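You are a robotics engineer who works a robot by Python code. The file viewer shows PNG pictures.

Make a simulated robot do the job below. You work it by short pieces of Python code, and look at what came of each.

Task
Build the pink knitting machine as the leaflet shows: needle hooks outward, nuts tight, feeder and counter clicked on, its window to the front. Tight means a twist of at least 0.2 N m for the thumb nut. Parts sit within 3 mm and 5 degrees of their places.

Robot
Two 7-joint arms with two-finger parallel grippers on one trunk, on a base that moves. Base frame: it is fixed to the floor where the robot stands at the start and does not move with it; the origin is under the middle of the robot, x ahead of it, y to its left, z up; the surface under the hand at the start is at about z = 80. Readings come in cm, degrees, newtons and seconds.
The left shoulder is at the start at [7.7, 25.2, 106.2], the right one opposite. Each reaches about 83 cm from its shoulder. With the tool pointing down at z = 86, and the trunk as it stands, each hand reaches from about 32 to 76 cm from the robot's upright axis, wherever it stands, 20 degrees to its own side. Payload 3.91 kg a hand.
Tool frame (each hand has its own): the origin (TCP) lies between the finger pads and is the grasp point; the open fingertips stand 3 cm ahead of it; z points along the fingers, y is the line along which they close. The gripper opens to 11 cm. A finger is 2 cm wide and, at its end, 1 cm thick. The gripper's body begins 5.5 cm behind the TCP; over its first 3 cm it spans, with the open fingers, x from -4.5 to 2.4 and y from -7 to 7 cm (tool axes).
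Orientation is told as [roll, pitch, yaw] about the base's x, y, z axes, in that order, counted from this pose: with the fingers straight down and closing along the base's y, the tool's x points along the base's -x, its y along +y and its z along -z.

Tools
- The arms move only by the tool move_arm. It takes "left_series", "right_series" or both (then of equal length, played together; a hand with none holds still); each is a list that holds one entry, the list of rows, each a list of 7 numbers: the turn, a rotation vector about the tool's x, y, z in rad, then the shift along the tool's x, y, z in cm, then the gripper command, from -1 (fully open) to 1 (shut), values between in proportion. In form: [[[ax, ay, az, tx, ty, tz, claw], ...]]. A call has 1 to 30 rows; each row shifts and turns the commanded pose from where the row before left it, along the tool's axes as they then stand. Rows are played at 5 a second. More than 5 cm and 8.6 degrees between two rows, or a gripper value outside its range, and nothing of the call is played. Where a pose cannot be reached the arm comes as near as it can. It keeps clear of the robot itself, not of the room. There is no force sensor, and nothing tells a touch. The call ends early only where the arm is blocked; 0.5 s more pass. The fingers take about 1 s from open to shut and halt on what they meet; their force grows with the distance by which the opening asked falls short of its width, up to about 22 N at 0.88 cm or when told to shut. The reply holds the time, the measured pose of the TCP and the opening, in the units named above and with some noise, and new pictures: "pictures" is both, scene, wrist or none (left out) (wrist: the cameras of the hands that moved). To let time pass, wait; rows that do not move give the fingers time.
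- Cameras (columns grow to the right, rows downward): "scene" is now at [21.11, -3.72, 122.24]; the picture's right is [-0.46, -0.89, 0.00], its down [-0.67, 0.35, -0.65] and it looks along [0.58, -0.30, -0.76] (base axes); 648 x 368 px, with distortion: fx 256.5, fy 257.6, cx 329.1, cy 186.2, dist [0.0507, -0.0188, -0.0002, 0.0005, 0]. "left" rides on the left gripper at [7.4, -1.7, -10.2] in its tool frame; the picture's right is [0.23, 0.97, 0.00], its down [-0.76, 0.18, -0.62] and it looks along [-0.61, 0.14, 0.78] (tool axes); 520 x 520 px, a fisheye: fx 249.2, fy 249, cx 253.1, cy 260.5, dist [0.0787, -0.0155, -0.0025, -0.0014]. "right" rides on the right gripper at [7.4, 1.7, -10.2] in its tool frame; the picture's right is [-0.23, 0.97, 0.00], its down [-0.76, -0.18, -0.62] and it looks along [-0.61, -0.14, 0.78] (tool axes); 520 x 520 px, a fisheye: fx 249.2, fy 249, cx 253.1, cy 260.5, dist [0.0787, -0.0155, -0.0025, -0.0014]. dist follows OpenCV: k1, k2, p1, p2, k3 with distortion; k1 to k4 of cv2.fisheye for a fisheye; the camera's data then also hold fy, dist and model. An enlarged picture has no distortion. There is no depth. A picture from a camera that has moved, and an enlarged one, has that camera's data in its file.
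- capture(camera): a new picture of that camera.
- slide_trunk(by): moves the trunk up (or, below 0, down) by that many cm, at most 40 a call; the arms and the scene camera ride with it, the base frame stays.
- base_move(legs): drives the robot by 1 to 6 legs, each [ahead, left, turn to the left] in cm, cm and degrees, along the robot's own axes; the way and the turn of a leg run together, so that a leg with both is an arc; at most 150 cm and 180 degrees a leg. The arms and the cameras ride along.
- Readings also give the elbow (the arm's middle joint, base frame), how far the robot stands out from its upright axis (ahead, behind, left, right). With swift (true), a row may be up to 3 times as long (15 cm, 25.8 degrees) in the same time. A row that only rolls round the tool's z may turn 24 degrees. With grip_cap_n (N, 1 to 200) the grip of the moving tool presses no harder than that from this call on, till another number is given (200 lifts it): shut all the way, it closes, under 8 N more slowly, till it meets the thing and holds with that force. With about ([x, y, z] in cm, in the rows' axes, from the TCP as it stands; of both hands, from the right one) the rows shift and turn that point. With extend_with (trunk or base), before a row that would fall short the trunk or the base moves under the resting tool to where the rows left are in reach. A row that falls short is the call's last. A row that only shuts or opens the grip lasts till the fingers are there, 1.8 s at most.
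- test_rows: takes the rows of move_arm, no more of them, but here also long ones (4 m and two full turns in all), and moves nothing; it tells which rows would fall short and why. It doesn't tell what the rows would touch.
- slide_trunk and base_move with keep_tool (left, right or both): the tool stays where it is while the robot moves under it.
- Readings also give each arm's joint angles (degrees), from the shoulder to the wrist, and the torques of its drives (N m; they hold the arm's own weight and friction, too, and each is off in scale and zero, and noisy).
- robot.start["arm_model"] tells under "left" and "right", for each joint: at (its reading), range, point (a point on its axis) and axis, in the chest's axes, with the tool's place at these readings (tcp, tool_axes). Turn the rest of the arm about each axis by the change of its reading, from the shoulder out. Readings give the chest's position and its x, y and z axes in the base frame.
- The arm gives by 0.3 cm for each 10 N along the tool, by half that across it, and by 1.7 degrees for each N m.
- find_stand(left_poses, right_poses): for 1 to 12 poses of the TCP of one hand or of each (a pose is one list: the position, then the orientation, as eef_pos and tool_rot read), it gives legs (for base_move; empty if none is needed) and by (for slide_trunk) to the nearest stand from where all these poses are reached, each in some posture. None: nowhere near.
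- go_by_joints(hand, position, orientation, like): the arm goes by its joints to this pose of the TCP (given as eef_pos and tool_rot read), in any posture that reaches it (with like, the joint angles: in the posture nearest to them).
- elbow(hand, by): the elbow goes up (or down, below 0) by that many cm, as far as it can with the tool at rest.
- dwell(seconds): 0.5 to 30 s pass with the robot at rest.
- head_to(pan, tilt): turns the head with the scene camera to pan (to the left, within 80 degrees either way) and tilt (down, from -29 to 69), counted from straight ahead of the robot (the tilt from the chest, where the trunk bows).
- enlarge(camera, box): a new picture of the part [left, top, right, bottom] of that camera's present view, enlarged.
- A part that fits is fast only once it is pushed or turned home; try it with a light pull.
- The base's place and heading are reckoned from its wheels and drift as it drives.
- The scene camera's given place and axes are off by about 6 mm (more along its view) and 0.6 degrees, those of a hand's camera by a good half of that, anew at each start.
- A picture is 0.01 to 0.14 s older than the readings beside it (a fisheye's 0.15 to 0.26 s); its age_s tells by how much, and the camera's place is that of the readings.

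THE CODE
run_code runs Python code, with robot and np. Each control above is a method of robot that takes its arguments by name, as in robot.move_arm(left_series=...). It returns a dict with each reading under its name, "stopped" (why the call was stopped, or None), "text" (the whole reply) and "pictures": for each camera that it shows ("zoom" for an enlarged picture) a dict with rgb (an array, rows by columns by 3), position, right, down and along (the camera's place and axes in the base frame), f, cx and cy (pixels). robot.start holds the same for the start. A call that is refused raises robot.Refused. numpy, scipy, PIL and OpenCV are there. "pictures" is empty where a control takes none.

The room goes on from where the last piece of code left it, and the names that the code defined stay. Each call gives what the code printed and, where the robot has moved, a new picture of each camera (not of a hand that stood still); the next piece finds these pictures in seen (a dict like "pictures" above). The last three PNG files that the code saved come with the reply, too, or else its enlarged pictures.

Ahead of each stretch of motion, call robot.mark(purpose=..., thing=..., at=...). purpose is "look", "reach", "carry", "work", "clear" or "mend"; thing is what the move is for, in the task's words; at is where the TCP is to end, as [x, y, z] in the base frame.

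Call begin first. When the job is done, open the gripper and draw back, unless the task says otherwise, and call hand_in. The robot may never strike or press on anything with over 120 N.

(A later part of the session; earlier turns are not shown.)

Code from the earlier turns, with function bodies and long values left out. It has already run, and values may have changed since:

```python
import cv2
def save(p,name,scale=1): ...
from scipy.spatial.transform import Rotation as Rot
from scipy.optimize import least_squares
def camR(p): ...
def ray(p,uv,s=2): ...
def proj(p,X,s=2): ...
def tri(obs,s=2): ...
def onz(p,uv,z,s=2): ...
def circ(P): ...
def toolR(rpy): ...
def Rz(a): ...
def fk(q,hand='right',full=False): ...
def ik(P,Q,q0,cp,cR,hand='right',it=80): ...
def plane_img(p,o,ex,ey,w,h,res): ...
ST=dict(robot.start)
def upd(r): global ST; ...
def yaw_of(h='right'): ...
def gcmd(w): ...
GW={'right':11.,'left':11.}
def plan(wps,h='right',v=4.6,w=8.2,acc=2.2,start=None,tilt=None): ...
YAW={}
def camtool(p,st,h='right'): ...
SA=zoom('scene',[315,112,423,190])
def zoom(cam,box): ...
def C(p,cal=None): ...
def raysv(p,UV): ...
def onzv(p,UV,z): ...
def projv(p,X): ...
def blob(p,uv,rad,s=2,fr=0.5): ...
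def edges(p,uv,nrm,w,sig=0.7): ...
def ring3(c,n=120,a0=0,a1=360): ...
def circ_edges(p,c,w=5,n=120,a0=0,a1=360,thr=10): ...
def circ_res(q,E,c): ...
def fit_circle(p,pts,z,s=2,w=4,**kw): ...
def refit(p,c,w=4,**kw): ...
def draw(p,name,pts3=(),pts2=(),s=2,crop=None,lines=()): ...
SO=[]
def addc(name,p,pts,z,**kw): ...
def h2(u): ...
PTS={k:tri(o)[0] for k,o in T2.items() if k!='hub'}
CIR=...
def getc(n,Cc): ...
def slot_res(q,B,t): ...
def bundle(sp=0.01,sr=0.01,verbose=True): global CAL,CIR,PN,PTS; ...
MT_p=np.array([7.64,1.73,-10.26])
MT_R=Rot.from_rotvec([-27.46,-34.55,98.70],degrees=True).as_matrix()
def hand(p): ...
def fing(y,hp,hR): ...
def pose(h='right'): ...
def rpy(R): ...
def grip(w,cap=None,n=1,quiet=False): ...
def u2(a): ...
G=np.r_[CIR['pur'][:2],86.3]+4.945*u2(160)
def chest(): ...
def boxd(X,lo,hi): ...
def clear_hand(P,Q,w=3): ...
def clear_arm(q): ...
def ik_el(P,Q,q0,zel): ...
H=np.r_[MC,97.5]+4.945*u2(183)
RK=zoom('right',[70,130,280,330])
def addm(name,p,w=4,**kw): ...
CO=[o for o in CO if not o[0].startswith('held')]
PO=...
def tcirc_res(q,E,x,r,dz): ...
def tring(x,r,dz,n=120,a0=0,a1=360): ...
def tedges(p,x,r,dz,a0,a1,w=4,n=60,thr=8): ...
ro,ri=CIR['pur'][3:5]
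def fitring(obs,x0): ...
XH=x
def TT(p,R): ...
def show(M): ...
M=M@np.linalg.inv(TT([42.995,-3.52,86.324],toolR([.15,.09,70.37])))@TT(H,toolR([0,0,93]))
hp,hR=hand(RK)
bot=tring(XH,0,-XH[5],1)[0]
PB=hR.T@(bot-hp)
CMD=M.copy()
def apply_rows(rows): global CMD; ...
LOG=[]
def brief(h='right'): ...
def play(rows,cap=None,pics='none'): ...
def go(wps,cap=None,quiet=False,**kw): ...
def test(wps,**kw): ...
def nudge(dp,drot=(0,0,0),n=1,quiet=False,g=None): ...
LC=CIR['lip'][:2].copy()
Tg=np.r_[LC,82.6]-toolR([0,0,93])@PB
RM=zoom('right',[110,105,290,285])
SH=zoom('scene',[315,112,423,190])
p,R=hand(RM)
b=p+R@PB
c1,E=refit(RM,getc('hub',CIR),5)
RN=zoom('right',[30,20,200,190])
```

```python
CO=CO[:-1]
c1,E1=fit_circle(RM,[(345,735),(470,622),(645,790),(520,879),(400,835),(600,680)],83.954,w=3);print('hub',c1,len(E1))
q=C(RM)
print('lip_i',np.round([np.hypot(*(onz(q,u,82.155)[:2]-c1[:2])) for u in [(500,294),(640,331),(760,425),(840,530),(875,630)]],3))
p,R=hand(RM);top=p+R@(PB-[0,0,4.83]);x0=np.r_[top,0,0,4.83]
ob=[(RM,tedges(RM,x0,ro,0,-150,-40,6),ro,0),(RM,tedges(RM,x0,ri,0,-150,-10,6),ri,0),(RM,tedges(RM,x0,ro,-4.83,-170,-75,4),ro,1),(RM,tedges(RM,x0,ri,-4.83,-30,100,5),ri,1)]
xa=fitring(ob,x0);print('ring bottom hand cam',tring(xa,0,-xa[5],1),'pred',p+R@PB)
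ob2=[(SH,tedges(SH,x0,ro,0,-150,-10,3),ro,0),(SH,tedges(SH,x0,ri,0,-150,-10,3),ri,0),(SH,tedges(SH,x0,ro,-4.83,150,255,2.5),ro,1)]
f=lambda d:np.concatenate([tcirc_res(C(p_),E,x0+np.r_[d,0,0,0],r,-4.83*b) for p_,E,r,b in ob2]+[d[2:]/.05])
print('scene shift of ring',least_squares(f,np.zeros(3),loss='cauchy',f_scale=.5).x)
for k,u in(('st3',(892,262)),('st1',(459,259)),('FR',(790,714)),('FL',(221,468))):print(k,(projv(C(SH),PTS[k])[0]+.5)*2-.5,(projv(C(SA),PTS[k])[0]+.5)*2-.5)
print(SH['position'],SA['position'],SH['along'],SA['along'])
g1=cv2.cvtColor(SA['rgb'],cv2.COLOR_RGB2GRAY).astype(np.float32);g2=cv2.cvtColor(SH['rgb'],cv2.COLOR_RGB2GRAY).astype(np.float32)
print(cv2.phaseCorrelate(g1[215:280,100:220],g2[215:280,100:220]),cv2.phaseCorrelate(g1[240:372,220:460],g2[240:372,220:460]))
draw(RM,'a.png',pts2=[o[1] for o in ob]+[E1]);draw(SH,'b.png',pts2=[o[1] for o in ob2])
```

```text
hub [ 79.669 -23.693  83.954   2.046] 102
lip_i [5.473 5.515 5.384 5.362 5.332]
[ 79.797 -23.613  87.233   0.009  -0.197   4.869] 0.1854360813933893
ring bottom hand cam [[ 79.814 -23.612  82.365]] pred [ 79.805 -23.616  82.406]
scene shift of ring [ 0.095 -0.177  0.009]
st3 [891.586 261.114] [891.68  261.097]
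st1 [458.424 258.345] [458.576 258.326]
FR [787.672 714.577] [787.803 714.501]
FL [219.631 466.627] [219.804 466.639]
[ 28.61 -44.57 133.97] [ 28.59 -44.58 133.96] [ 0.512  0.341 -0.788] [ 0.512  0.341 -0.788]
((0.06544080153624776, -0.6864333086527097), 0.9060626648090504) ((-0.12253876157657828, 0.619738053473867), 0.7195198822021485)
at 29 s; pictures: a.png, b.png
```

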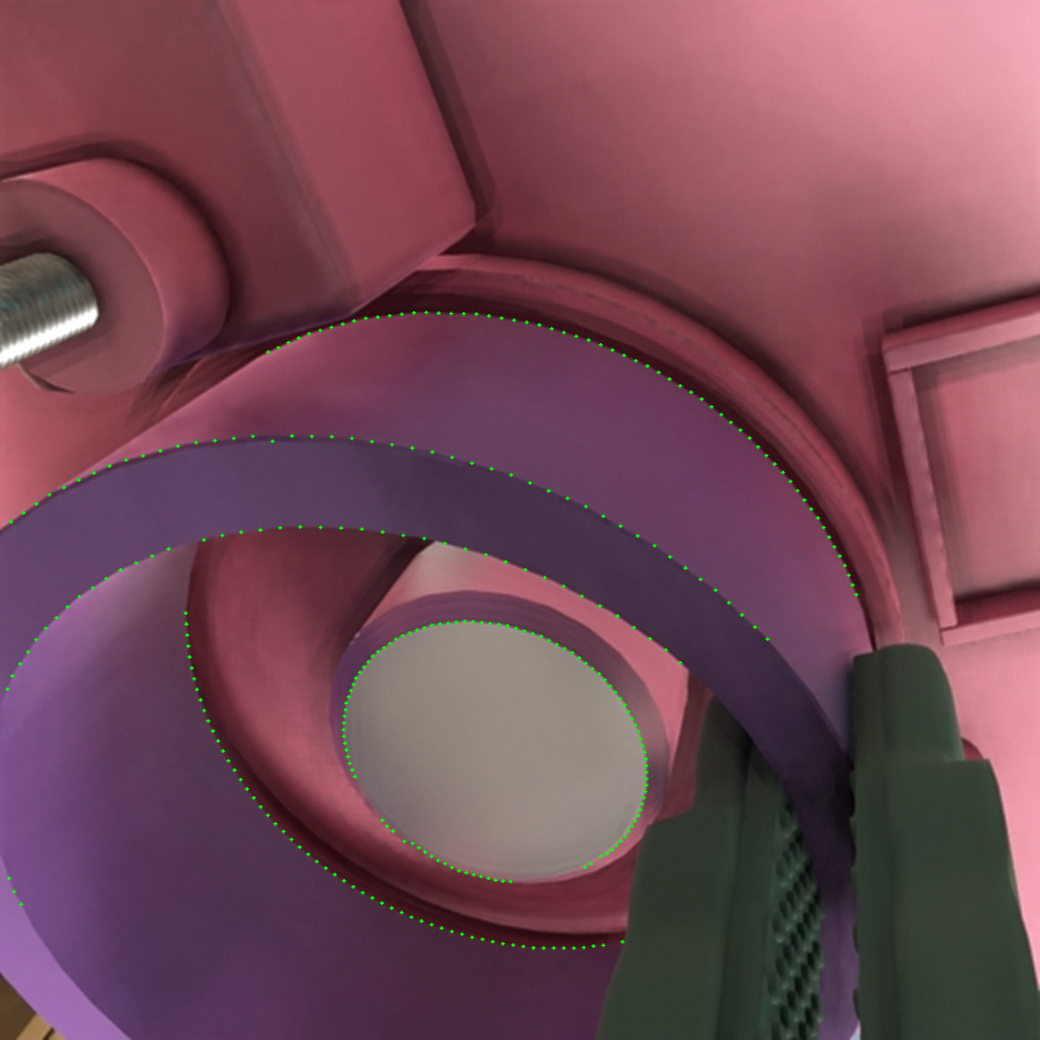

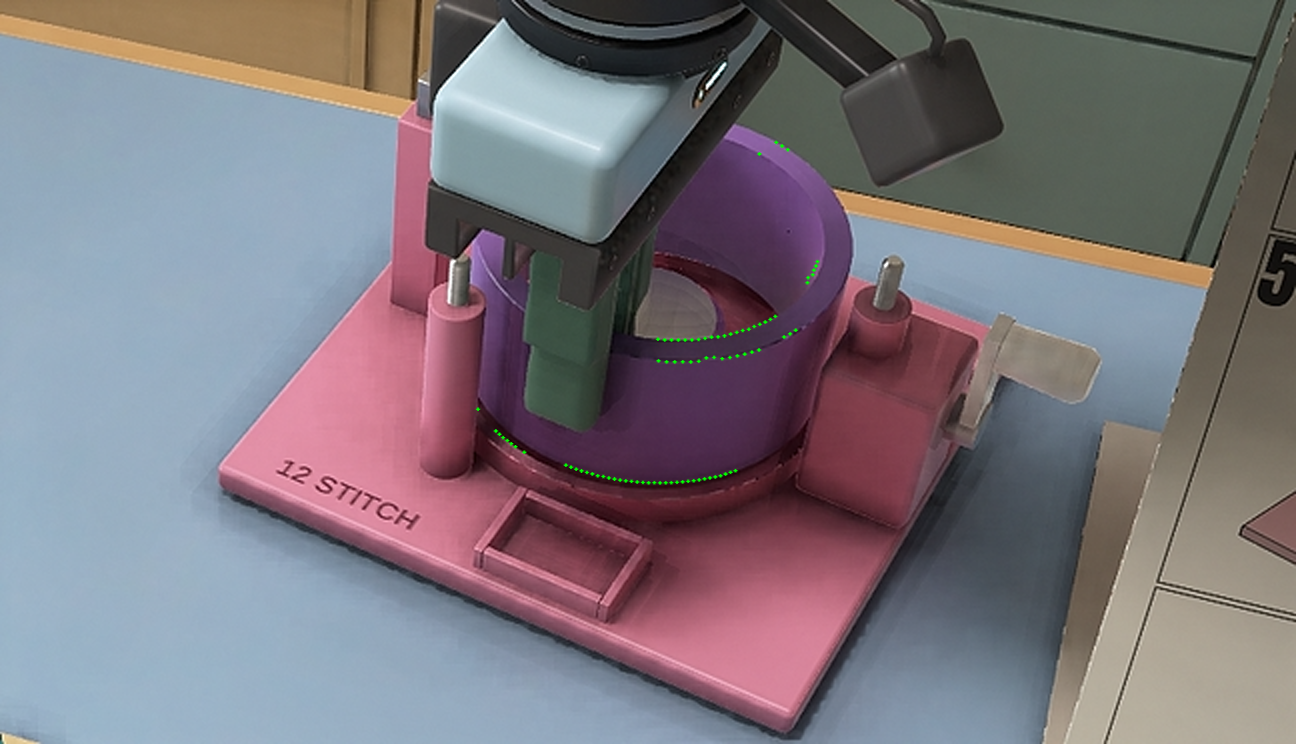

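```python
print(RM['age_s'],SH['age_s'])
upd(robot.dwell(seconds=0.6));brief()
RM=zoom('right',[110,105,290,285]);SH=zoom('scene',[315,112,423,190])
def chk():
    global xa
    c1,E1=refit(RM,getc('hub',CIR),8);print('hub',c1,len(E1))
    p,R=hand(RM);top=p+R@(PB-[0,0,4.83]);x0=np.r_[top,0,0,4.83]
    ob=[(RM,tedges(RM,x0,ro,0,-150,-40,6),ro,0),(RM,tedges(RM,x0,ri,0,-150,-10,6),ri,0),(RM,tedges(RM,x0,ro,-4.83,-170,-75,4),ro,1),(RM,tedges(RM,x0,ri,-4.83,-30,100,5),ri,1)]
    xa=fitring(ob,x0);print('ring bottom hand cam',tring(xa,0,-xa[5],1),'pred',p+R@PB)
    ob2=[(SH,tedges(SH,x0,ro,0,-150,10,4,thr=4),ro,0),(SH,tedges(SH,x0,ri,0,-150,10,4,thr=4),ri,0),(SH,tedges(SH,x0,ro,-4.83,150,255,2.5),ro,1)]
    f=lambda d:np.concatenate([tcirc_res(C(p_),E,x0+np.r_[d,0,0,0],r,-4.83*b) for p_,E,r,b in ob2]+[d[2:]/.05])
    print('scene shift of ring',least_squares(f,np.zeros(3),loss='cauchy',f_scale=.5).x)
    draw(RM,'a.png',pts2=[E1],lines=[ring3(getc('lip_i',CIR),60,170,290),ring3(getc('lip_o',CIR),60,170,290),ring3(getc('hub',CIR)),ring3(np.r_[PTS['pt3'],.8])]);draw(SH,'b.png',pts2=[o[1] for o in ob2],lines=[tring(x0,ro,0),tring(x0,ri,0)])
chk()
```

```text
0.183 0.115
t 30.1 pos [ 74.648 -23.681  87.779] rpy [-0.06  0.09 92.79] err [-0.096  0.06  -0.173] [-0.09 -0.07 -0.21] w 0.67 q [121.3, 43.7, -123.6, 79.3, 102.1, -64.2, -0.1] elz 119.4 tq [17.43, -1.02, 6.94, -1.17, -0.04, -0.06, 0.02] 
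hub [ 79.832 -23.5    83.954   2.1  ] 107
[ 79.794 -23.63   87.247  -0.002  -0.348   4.895] 0.27120547343862567
ring bottom hand cam [[ 79.824 -23.63   82.352]] pred [ 79.794 -23.643  82.433]
scene shift of ring [ 0.035 -0.207  0.046]
at 30 s; pictures: scene, a.png, b.png
```

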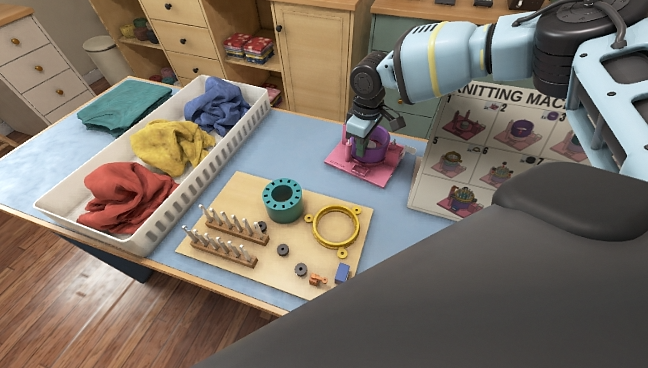

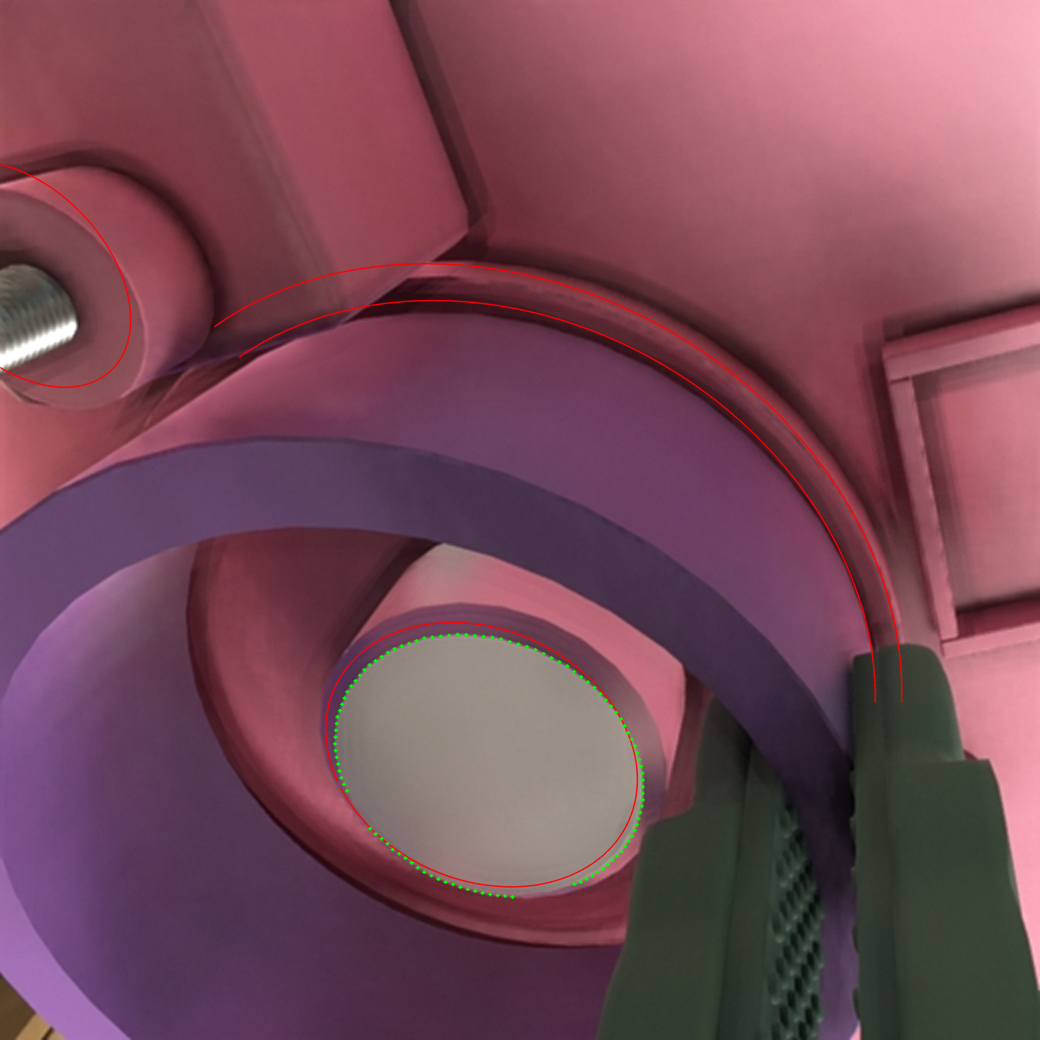

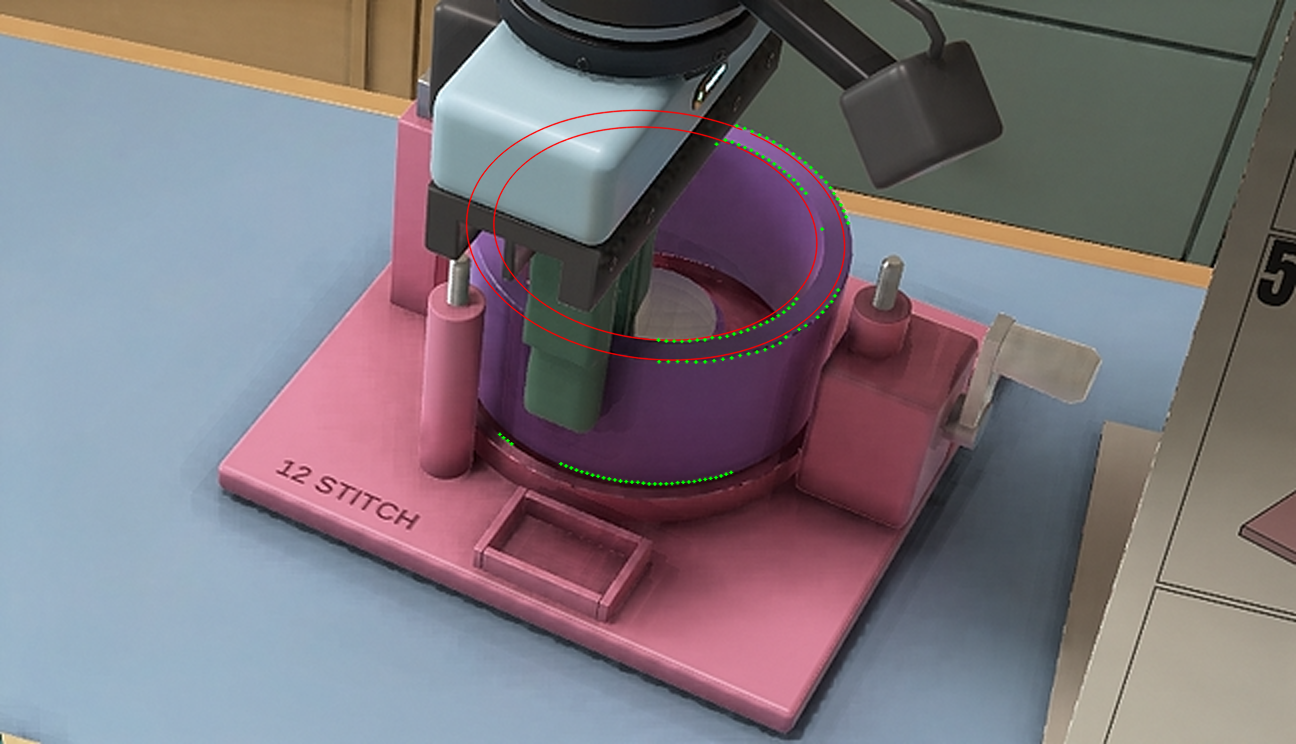

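```python
HOLD=2
def play(rows,cap=None,pics='none',hold=None):
    rows=list(rows)+[[0,0,0,0,0,0,rows[-1][6]]]*(HOLD if hold is None else hold)
    n=int(np.ceil(len(rows)/30));m=int(np.ceil(len(rows)/n))
    for i in range(0,len(rows),m):
        a={'right_series':[rows[i:i+m]],'pictures':pics}
        if cap: a['grip_cap_n']=cap
        r=upd(robot.move_arm(**a));apply_rows(rows[i:i+m])
        if r['stopped'] or 'short' in r['text']: print(r['text']);raise RuntimeError('stopped')
    return r
def go(wps,cap=None,quiet=False,hold=None,**kw):
    rows,k=plan(wps,'right',start=(CMD[:3,3].copy(),CMD[:3,:3].copy()),**kw)
    YAW['right']=k[5];GW['right']=k[6]
    r=play(rows,cap,hold=hold)
    if not quiet: brief()
    return r
RM0,SH0=RM,SH
nudge([0.03,0.15,0])
RM=zoom('right',[110,105,290,285]);SH=zoom('scene',[315,112,423,190]);chk()
```

```text
t 30.7 pos [ 74.649 -23.591  87.849] rpy [-0.11  0.03 92.77] err [-0.124  0.    -0.104] [-0.03 -0.11 -0.23] w 0.67 q [121.3, 43.5, -123.5, 79.0, 102.2, -64.4, -0.3] elz 119.8 tq [16.89, -2.05, 6.95, -1.14, -0.05, 0.0, 0.03] 
hub [ 79.8   -23.551  83.954   2.097] 110
[ 79.79  -23.547  87.328   0.044  -0.238   4.866] 0.17825687348510605
ring bottom hand cam [[ 79.811 -23.543  82.462]] pred [ 79.799 -23.549  82.506]
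scene shift of ring [ 0.104 -0.156  0.017]
at 31 s; pictures: scene, a.png, b.png
```

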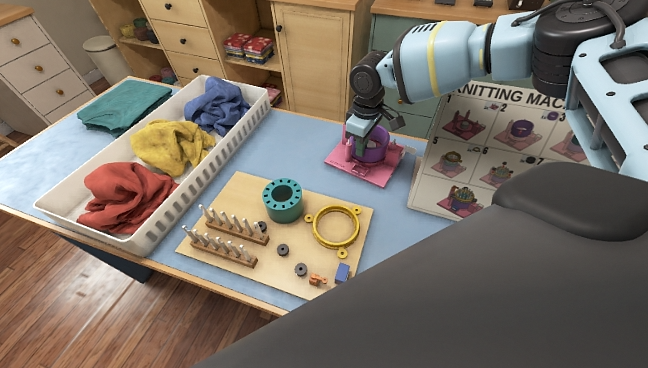

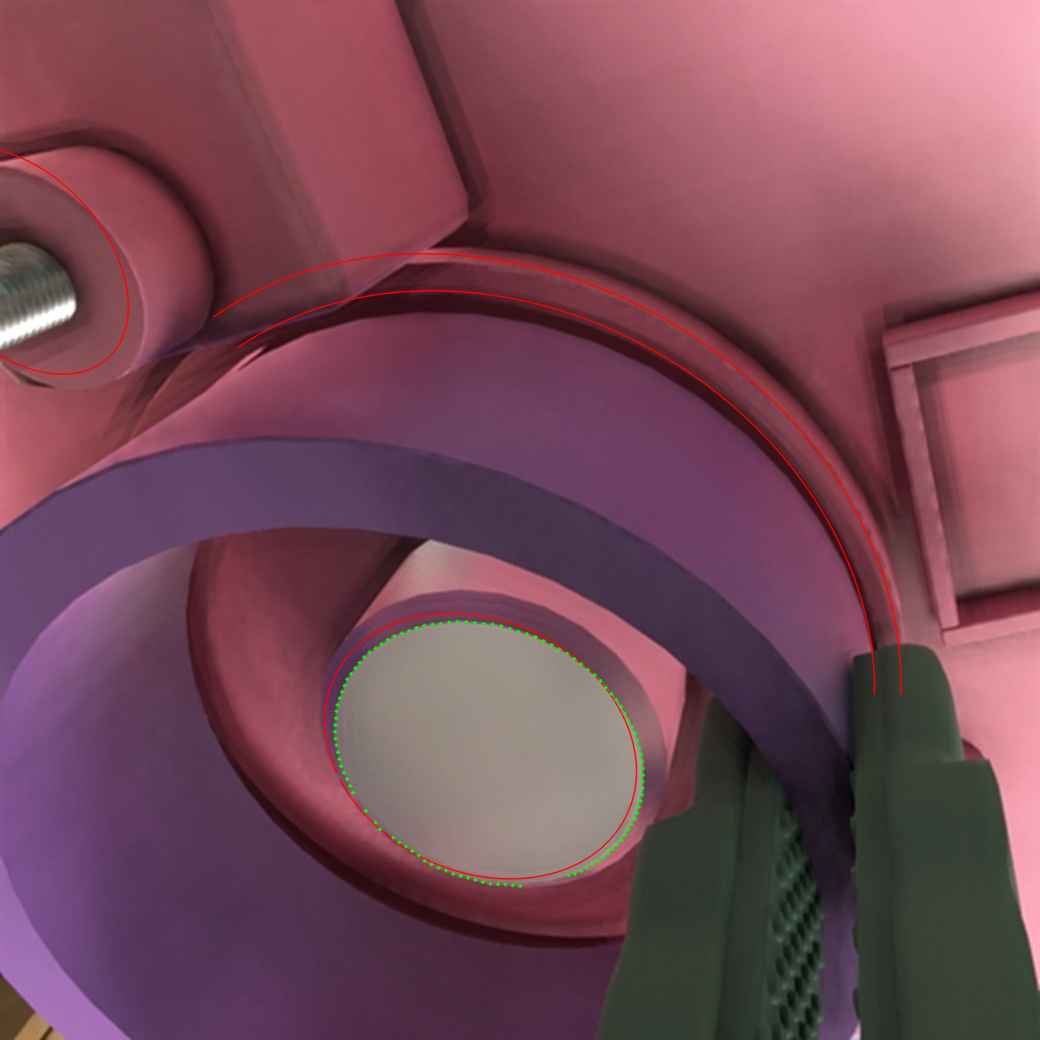

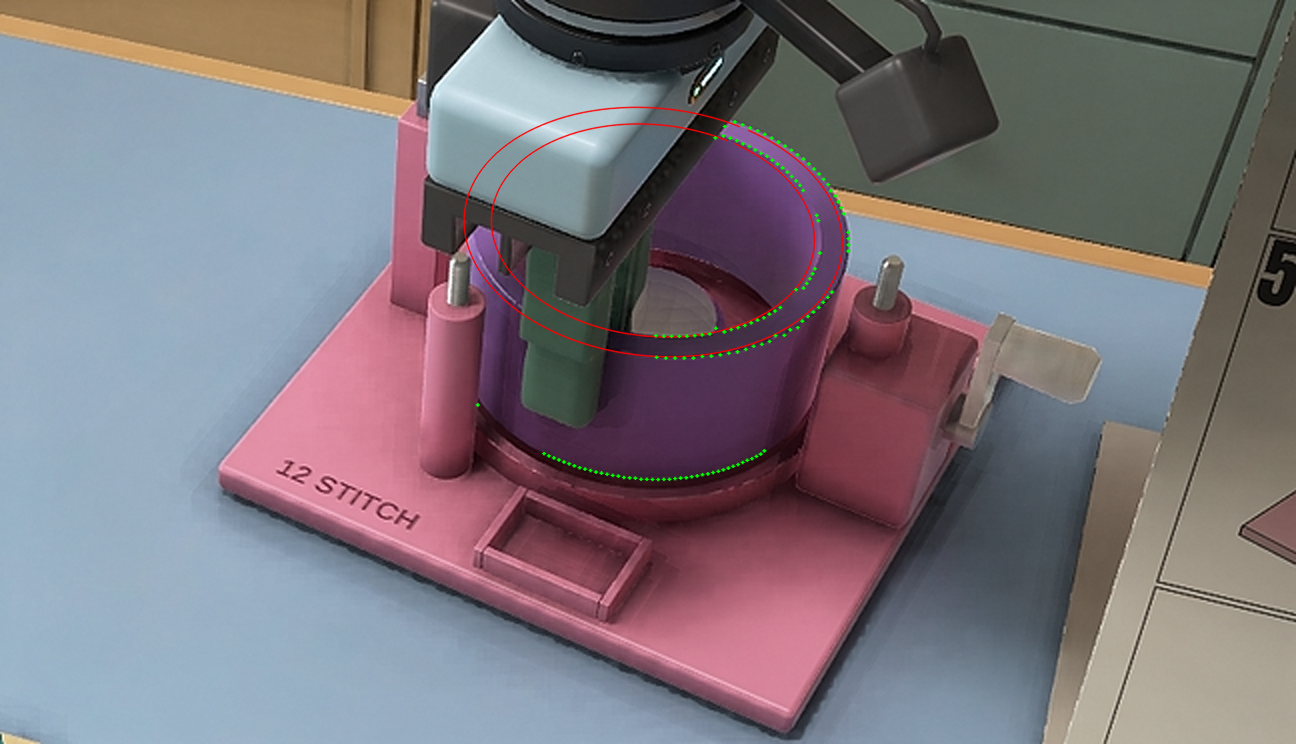

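```python
nudge([0,0,-1.38],n=4)
RM=zoom('right',[110,105,290,285]);SH=zoom('scene',[315,112,423,190])
hub0=CIR['hub'].copy();chk()
```

```text
t 32.0 pos [ 74.676 -23.473  86.711] rpy [-0.19  0.11 92.76] err [-0.098  0.117  0.139] [-0.1  -0.2  -0.24] w 0.67 q [119.7, 42.9, -123.3, 77.9, 101.7, -63.5, -0.4] elz 118.94 tq [15.71, -1.21, 6.15, -0.73, 0.04, 0.22, -0.04] 
hub [ 79.831 -23.448  83.954   2.105] 120
[ 79.855 -23.42   86.152   0.333  -0.655   5.066] 0.43567821936854934
ring bottom hand cam [[ 79.913 -23.391  81.086]] pred [ 79.834 -23.439  81.376]
scene shift of ring [-0.115 -0.258  0.163]
at 32 s; pictures: scene, right, a.png, b.png
```

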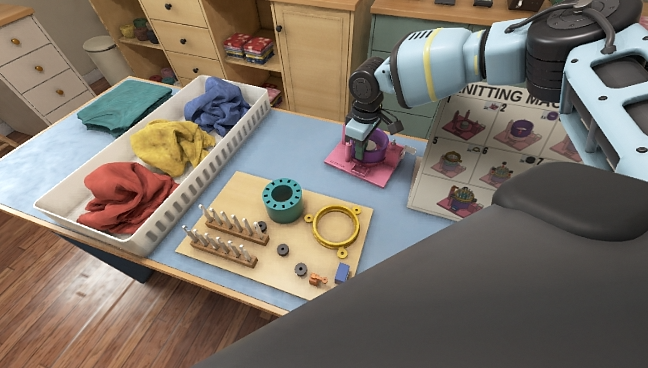

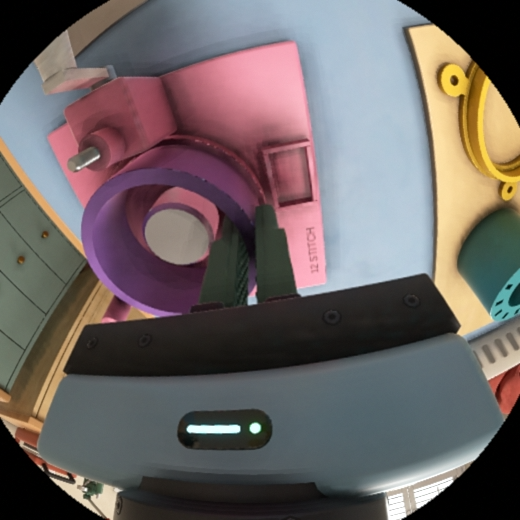

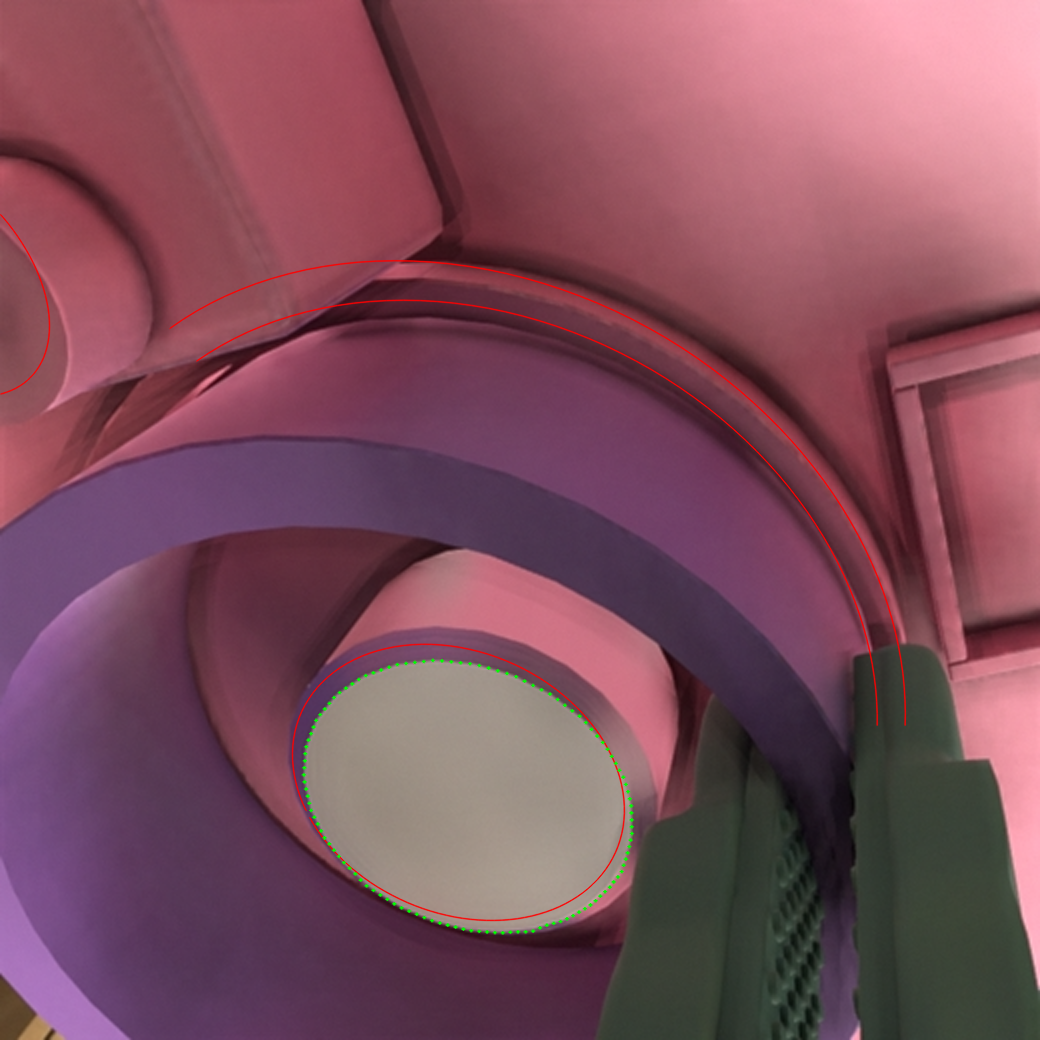

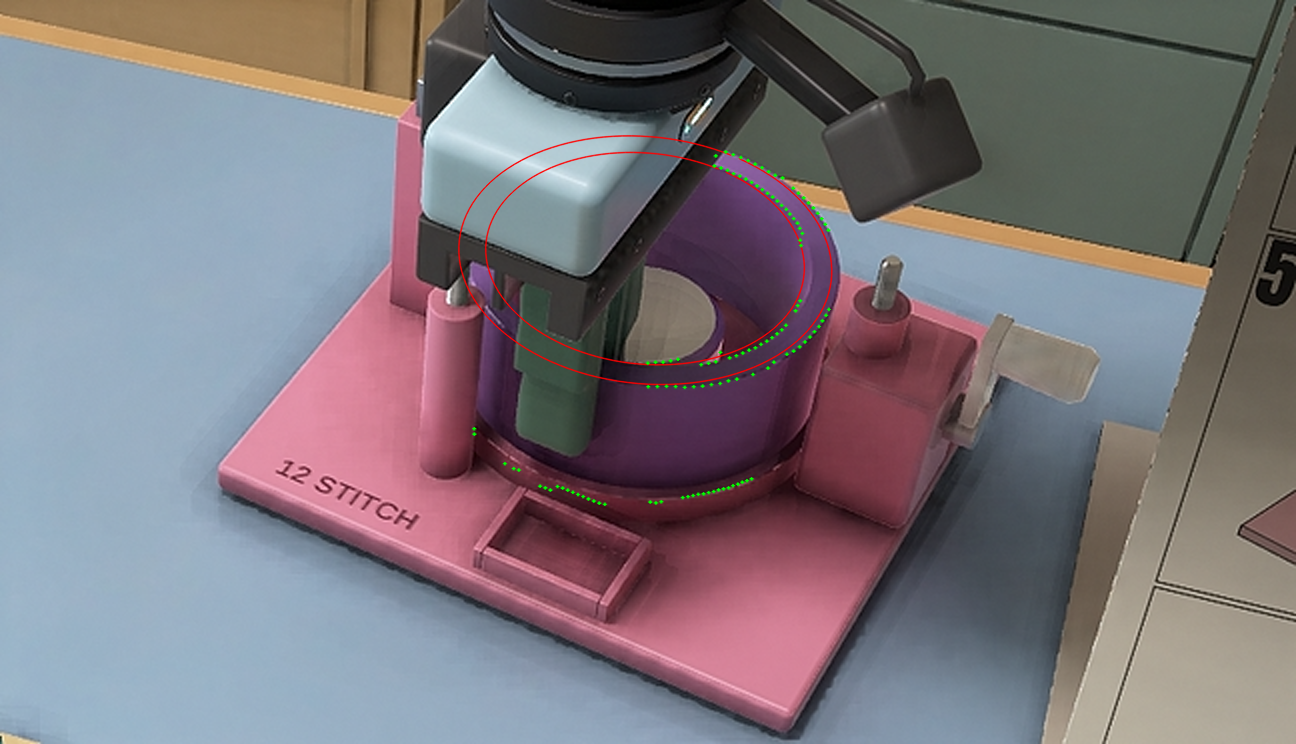

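```python
def zoom(cam,box):
    p=robot.enlarge(camera=cam,box=[float(b) for b in box])['pictures']['zoom'];p['cam']=cam;p['ep']=1;p['st']=ST;p['cmd']=CMD.copy()
    if cam=='right': usecmd(p,CMD)
    return p
def usecmd(p,M):
    p['read']=hand(p);p['position']=M[:3,3]+M[:3,:3]@MT_p;p['right'],p['down'],p['along']=(M[:3,:3]@MT_R).T;p['good']=True
def grip(w,cap=None,quiet=False,hold=0):
    GW['right']=w;play([[0,0,0,0,0,0,gcmd(w)]],cap,hold=hold)
    if not quiet:brief()
robot.mark(purpose='clear',thing='purple ring',at=list(CMD[:3,3]+[0,0,7]))
grip(2.0)
TC=CIR['teal'][:2].copy()
robot.mark(purpose='reach',thing='teal cylinder',at=[TC[0],TC[1],88.9])
p=CMD[:3,3].copy()
go([dict(p=np.r_[p[:2],95],b=2,v=3),dict(p=np.r_[TC,93.5],yaw=44.8,g=10.8)])
RO=zoom('right',[175,100,335,260]);save(RO,'a.png',2)
SI=zoom('scene',[315,112,423,190]);save(SI,'b.png',2)
```

```text
t 32.6 pos [ 74.725 -23.641  86.37 ] rpy [-0.21  0.28 92.87] err [-0.048 -0.05  -0.203] [-0.27 -0.22 -0.13] w 2.0 q [119.5, 42.8, -123.3, 77.8, 101.7, -63.3, -0.4] elz 118.6 tq [17.0, -0.59, 6.58, -0.97, -0.07, 0.04, 0.05] 
t 35.2 pos [ 51.64  -16.234  93.399] rpy [-0.01  0.39 44.54] err [ 0.132  0.094 -0.101] [-0.28  0.27 -0.26] w 10.82 q [128.3, 20.0, -121.2, 90.2, 106.2, -65.2, 79.5] elz 124.91 tq [16.85, -0.25, 7.18, -1.58, 0.03, -0.01, -0.02]
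at 35 s; pictures: scene, right, a.png, b.png
```

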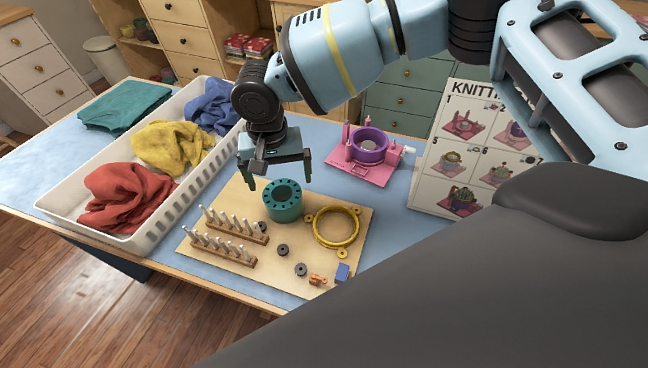

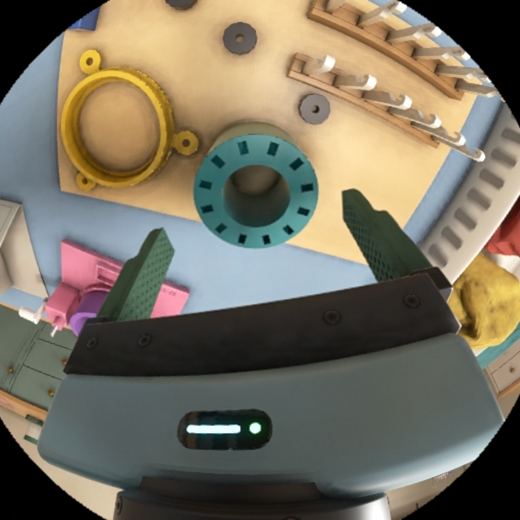

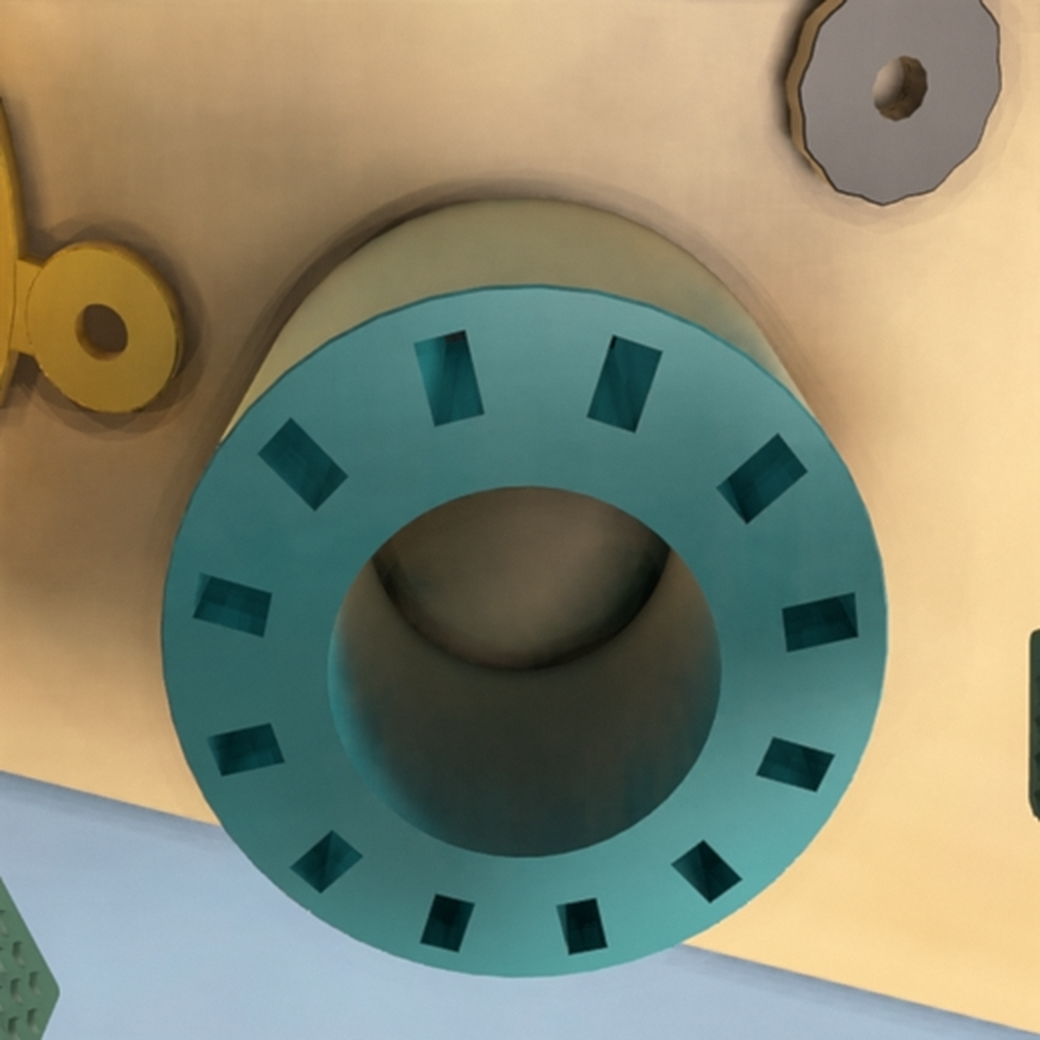

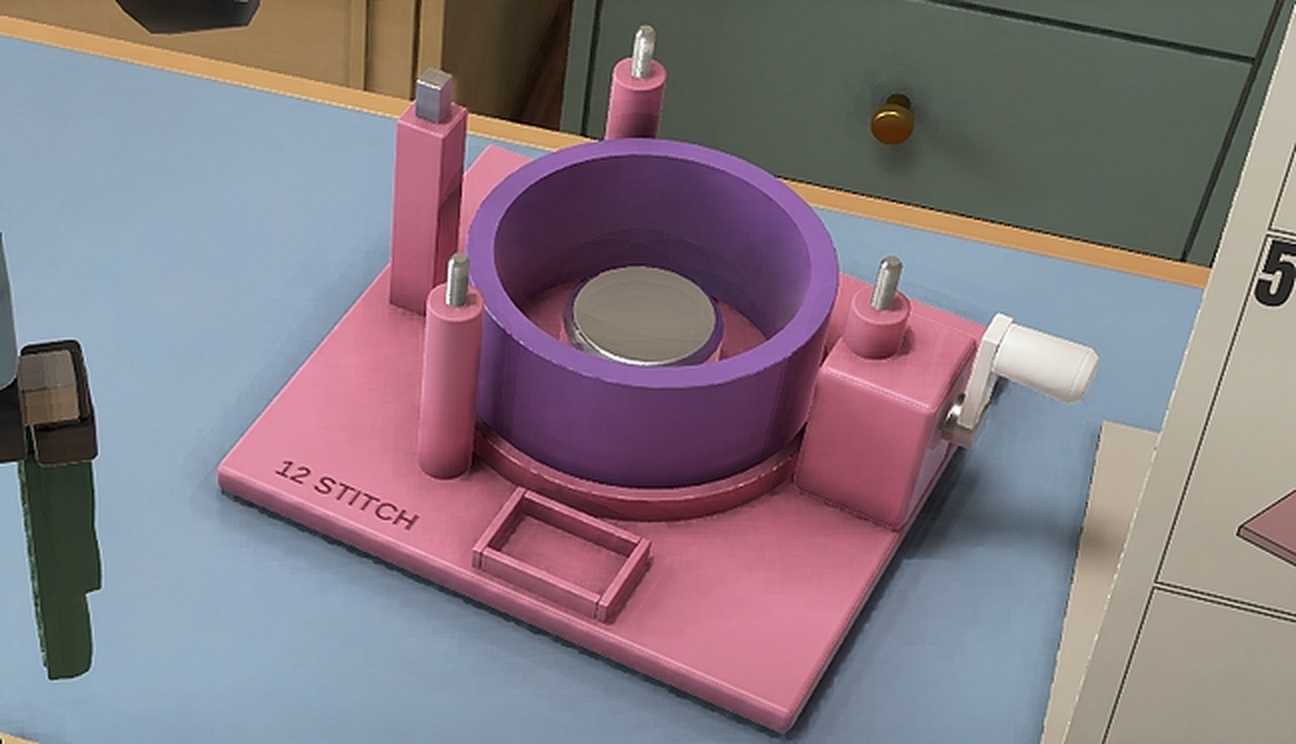

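```python
RP=zoom('right',[50,45,210,205]);RQ=zoom('right',[280,0,500,180]);RR=zoom('right',[200,0,345,135]);RS=zoom('right',[15,215,195,350])
def slotU(p,t):return projv(C(p),ring3(np.r_[t[:3],t[5]],12,t[6],t[6]+360))
slO=[(449,378),(625,384),(762,478),(820,622),(795,764),(706,872),(582,926),(447,923),(327,862),(246,749),(232,605),(303,464)]
SO.append((RO,np.array([blob(RO,u,36 if u[1]<700 else 27,fr=.5) for u in slO])))
addc('teal_o',RO,[(162,640),(530,285),(887,620),(520,977)],87.0);addc('teal_i',RO,[(329,670),(530,486),(721,660),(525,857)],87.0)
PO+=[('nut3',RO,h2((900,88)),.5),('earC',RO,h2((102,332)),.5)]
W=onzv(C(RO),h2([(414,343),(466,331),(484,414),(434,426)]),87);print(np.linalg.norm(W-np.roll(W,1,0),axis=1))
W=onzv(C(RO),h2([(782,609),(855,593),(858,638),(788,651)]),87);print(np.linalg.norm(W-np.roll(W,1,0),axis=1))
draw(RP,'a.png',pts3=[PTS[k] for k in('earA','earB','earC')]);draw(RQ,'b.png');draw(RS,'c.png',pts3=[PTS[k] for k in('FL','FR','st3')])
```

```text
teal_o [ 51.392 -16.369  87.      4.553] 101
teal_i [ 51.409 -16.356  87.      2.488] 107
[0.876 0.582 0.867 0.58 ]
[0.555 0.885 0.582 0.864]
at 35 s; pictures: a.png, b.png, c.png
```

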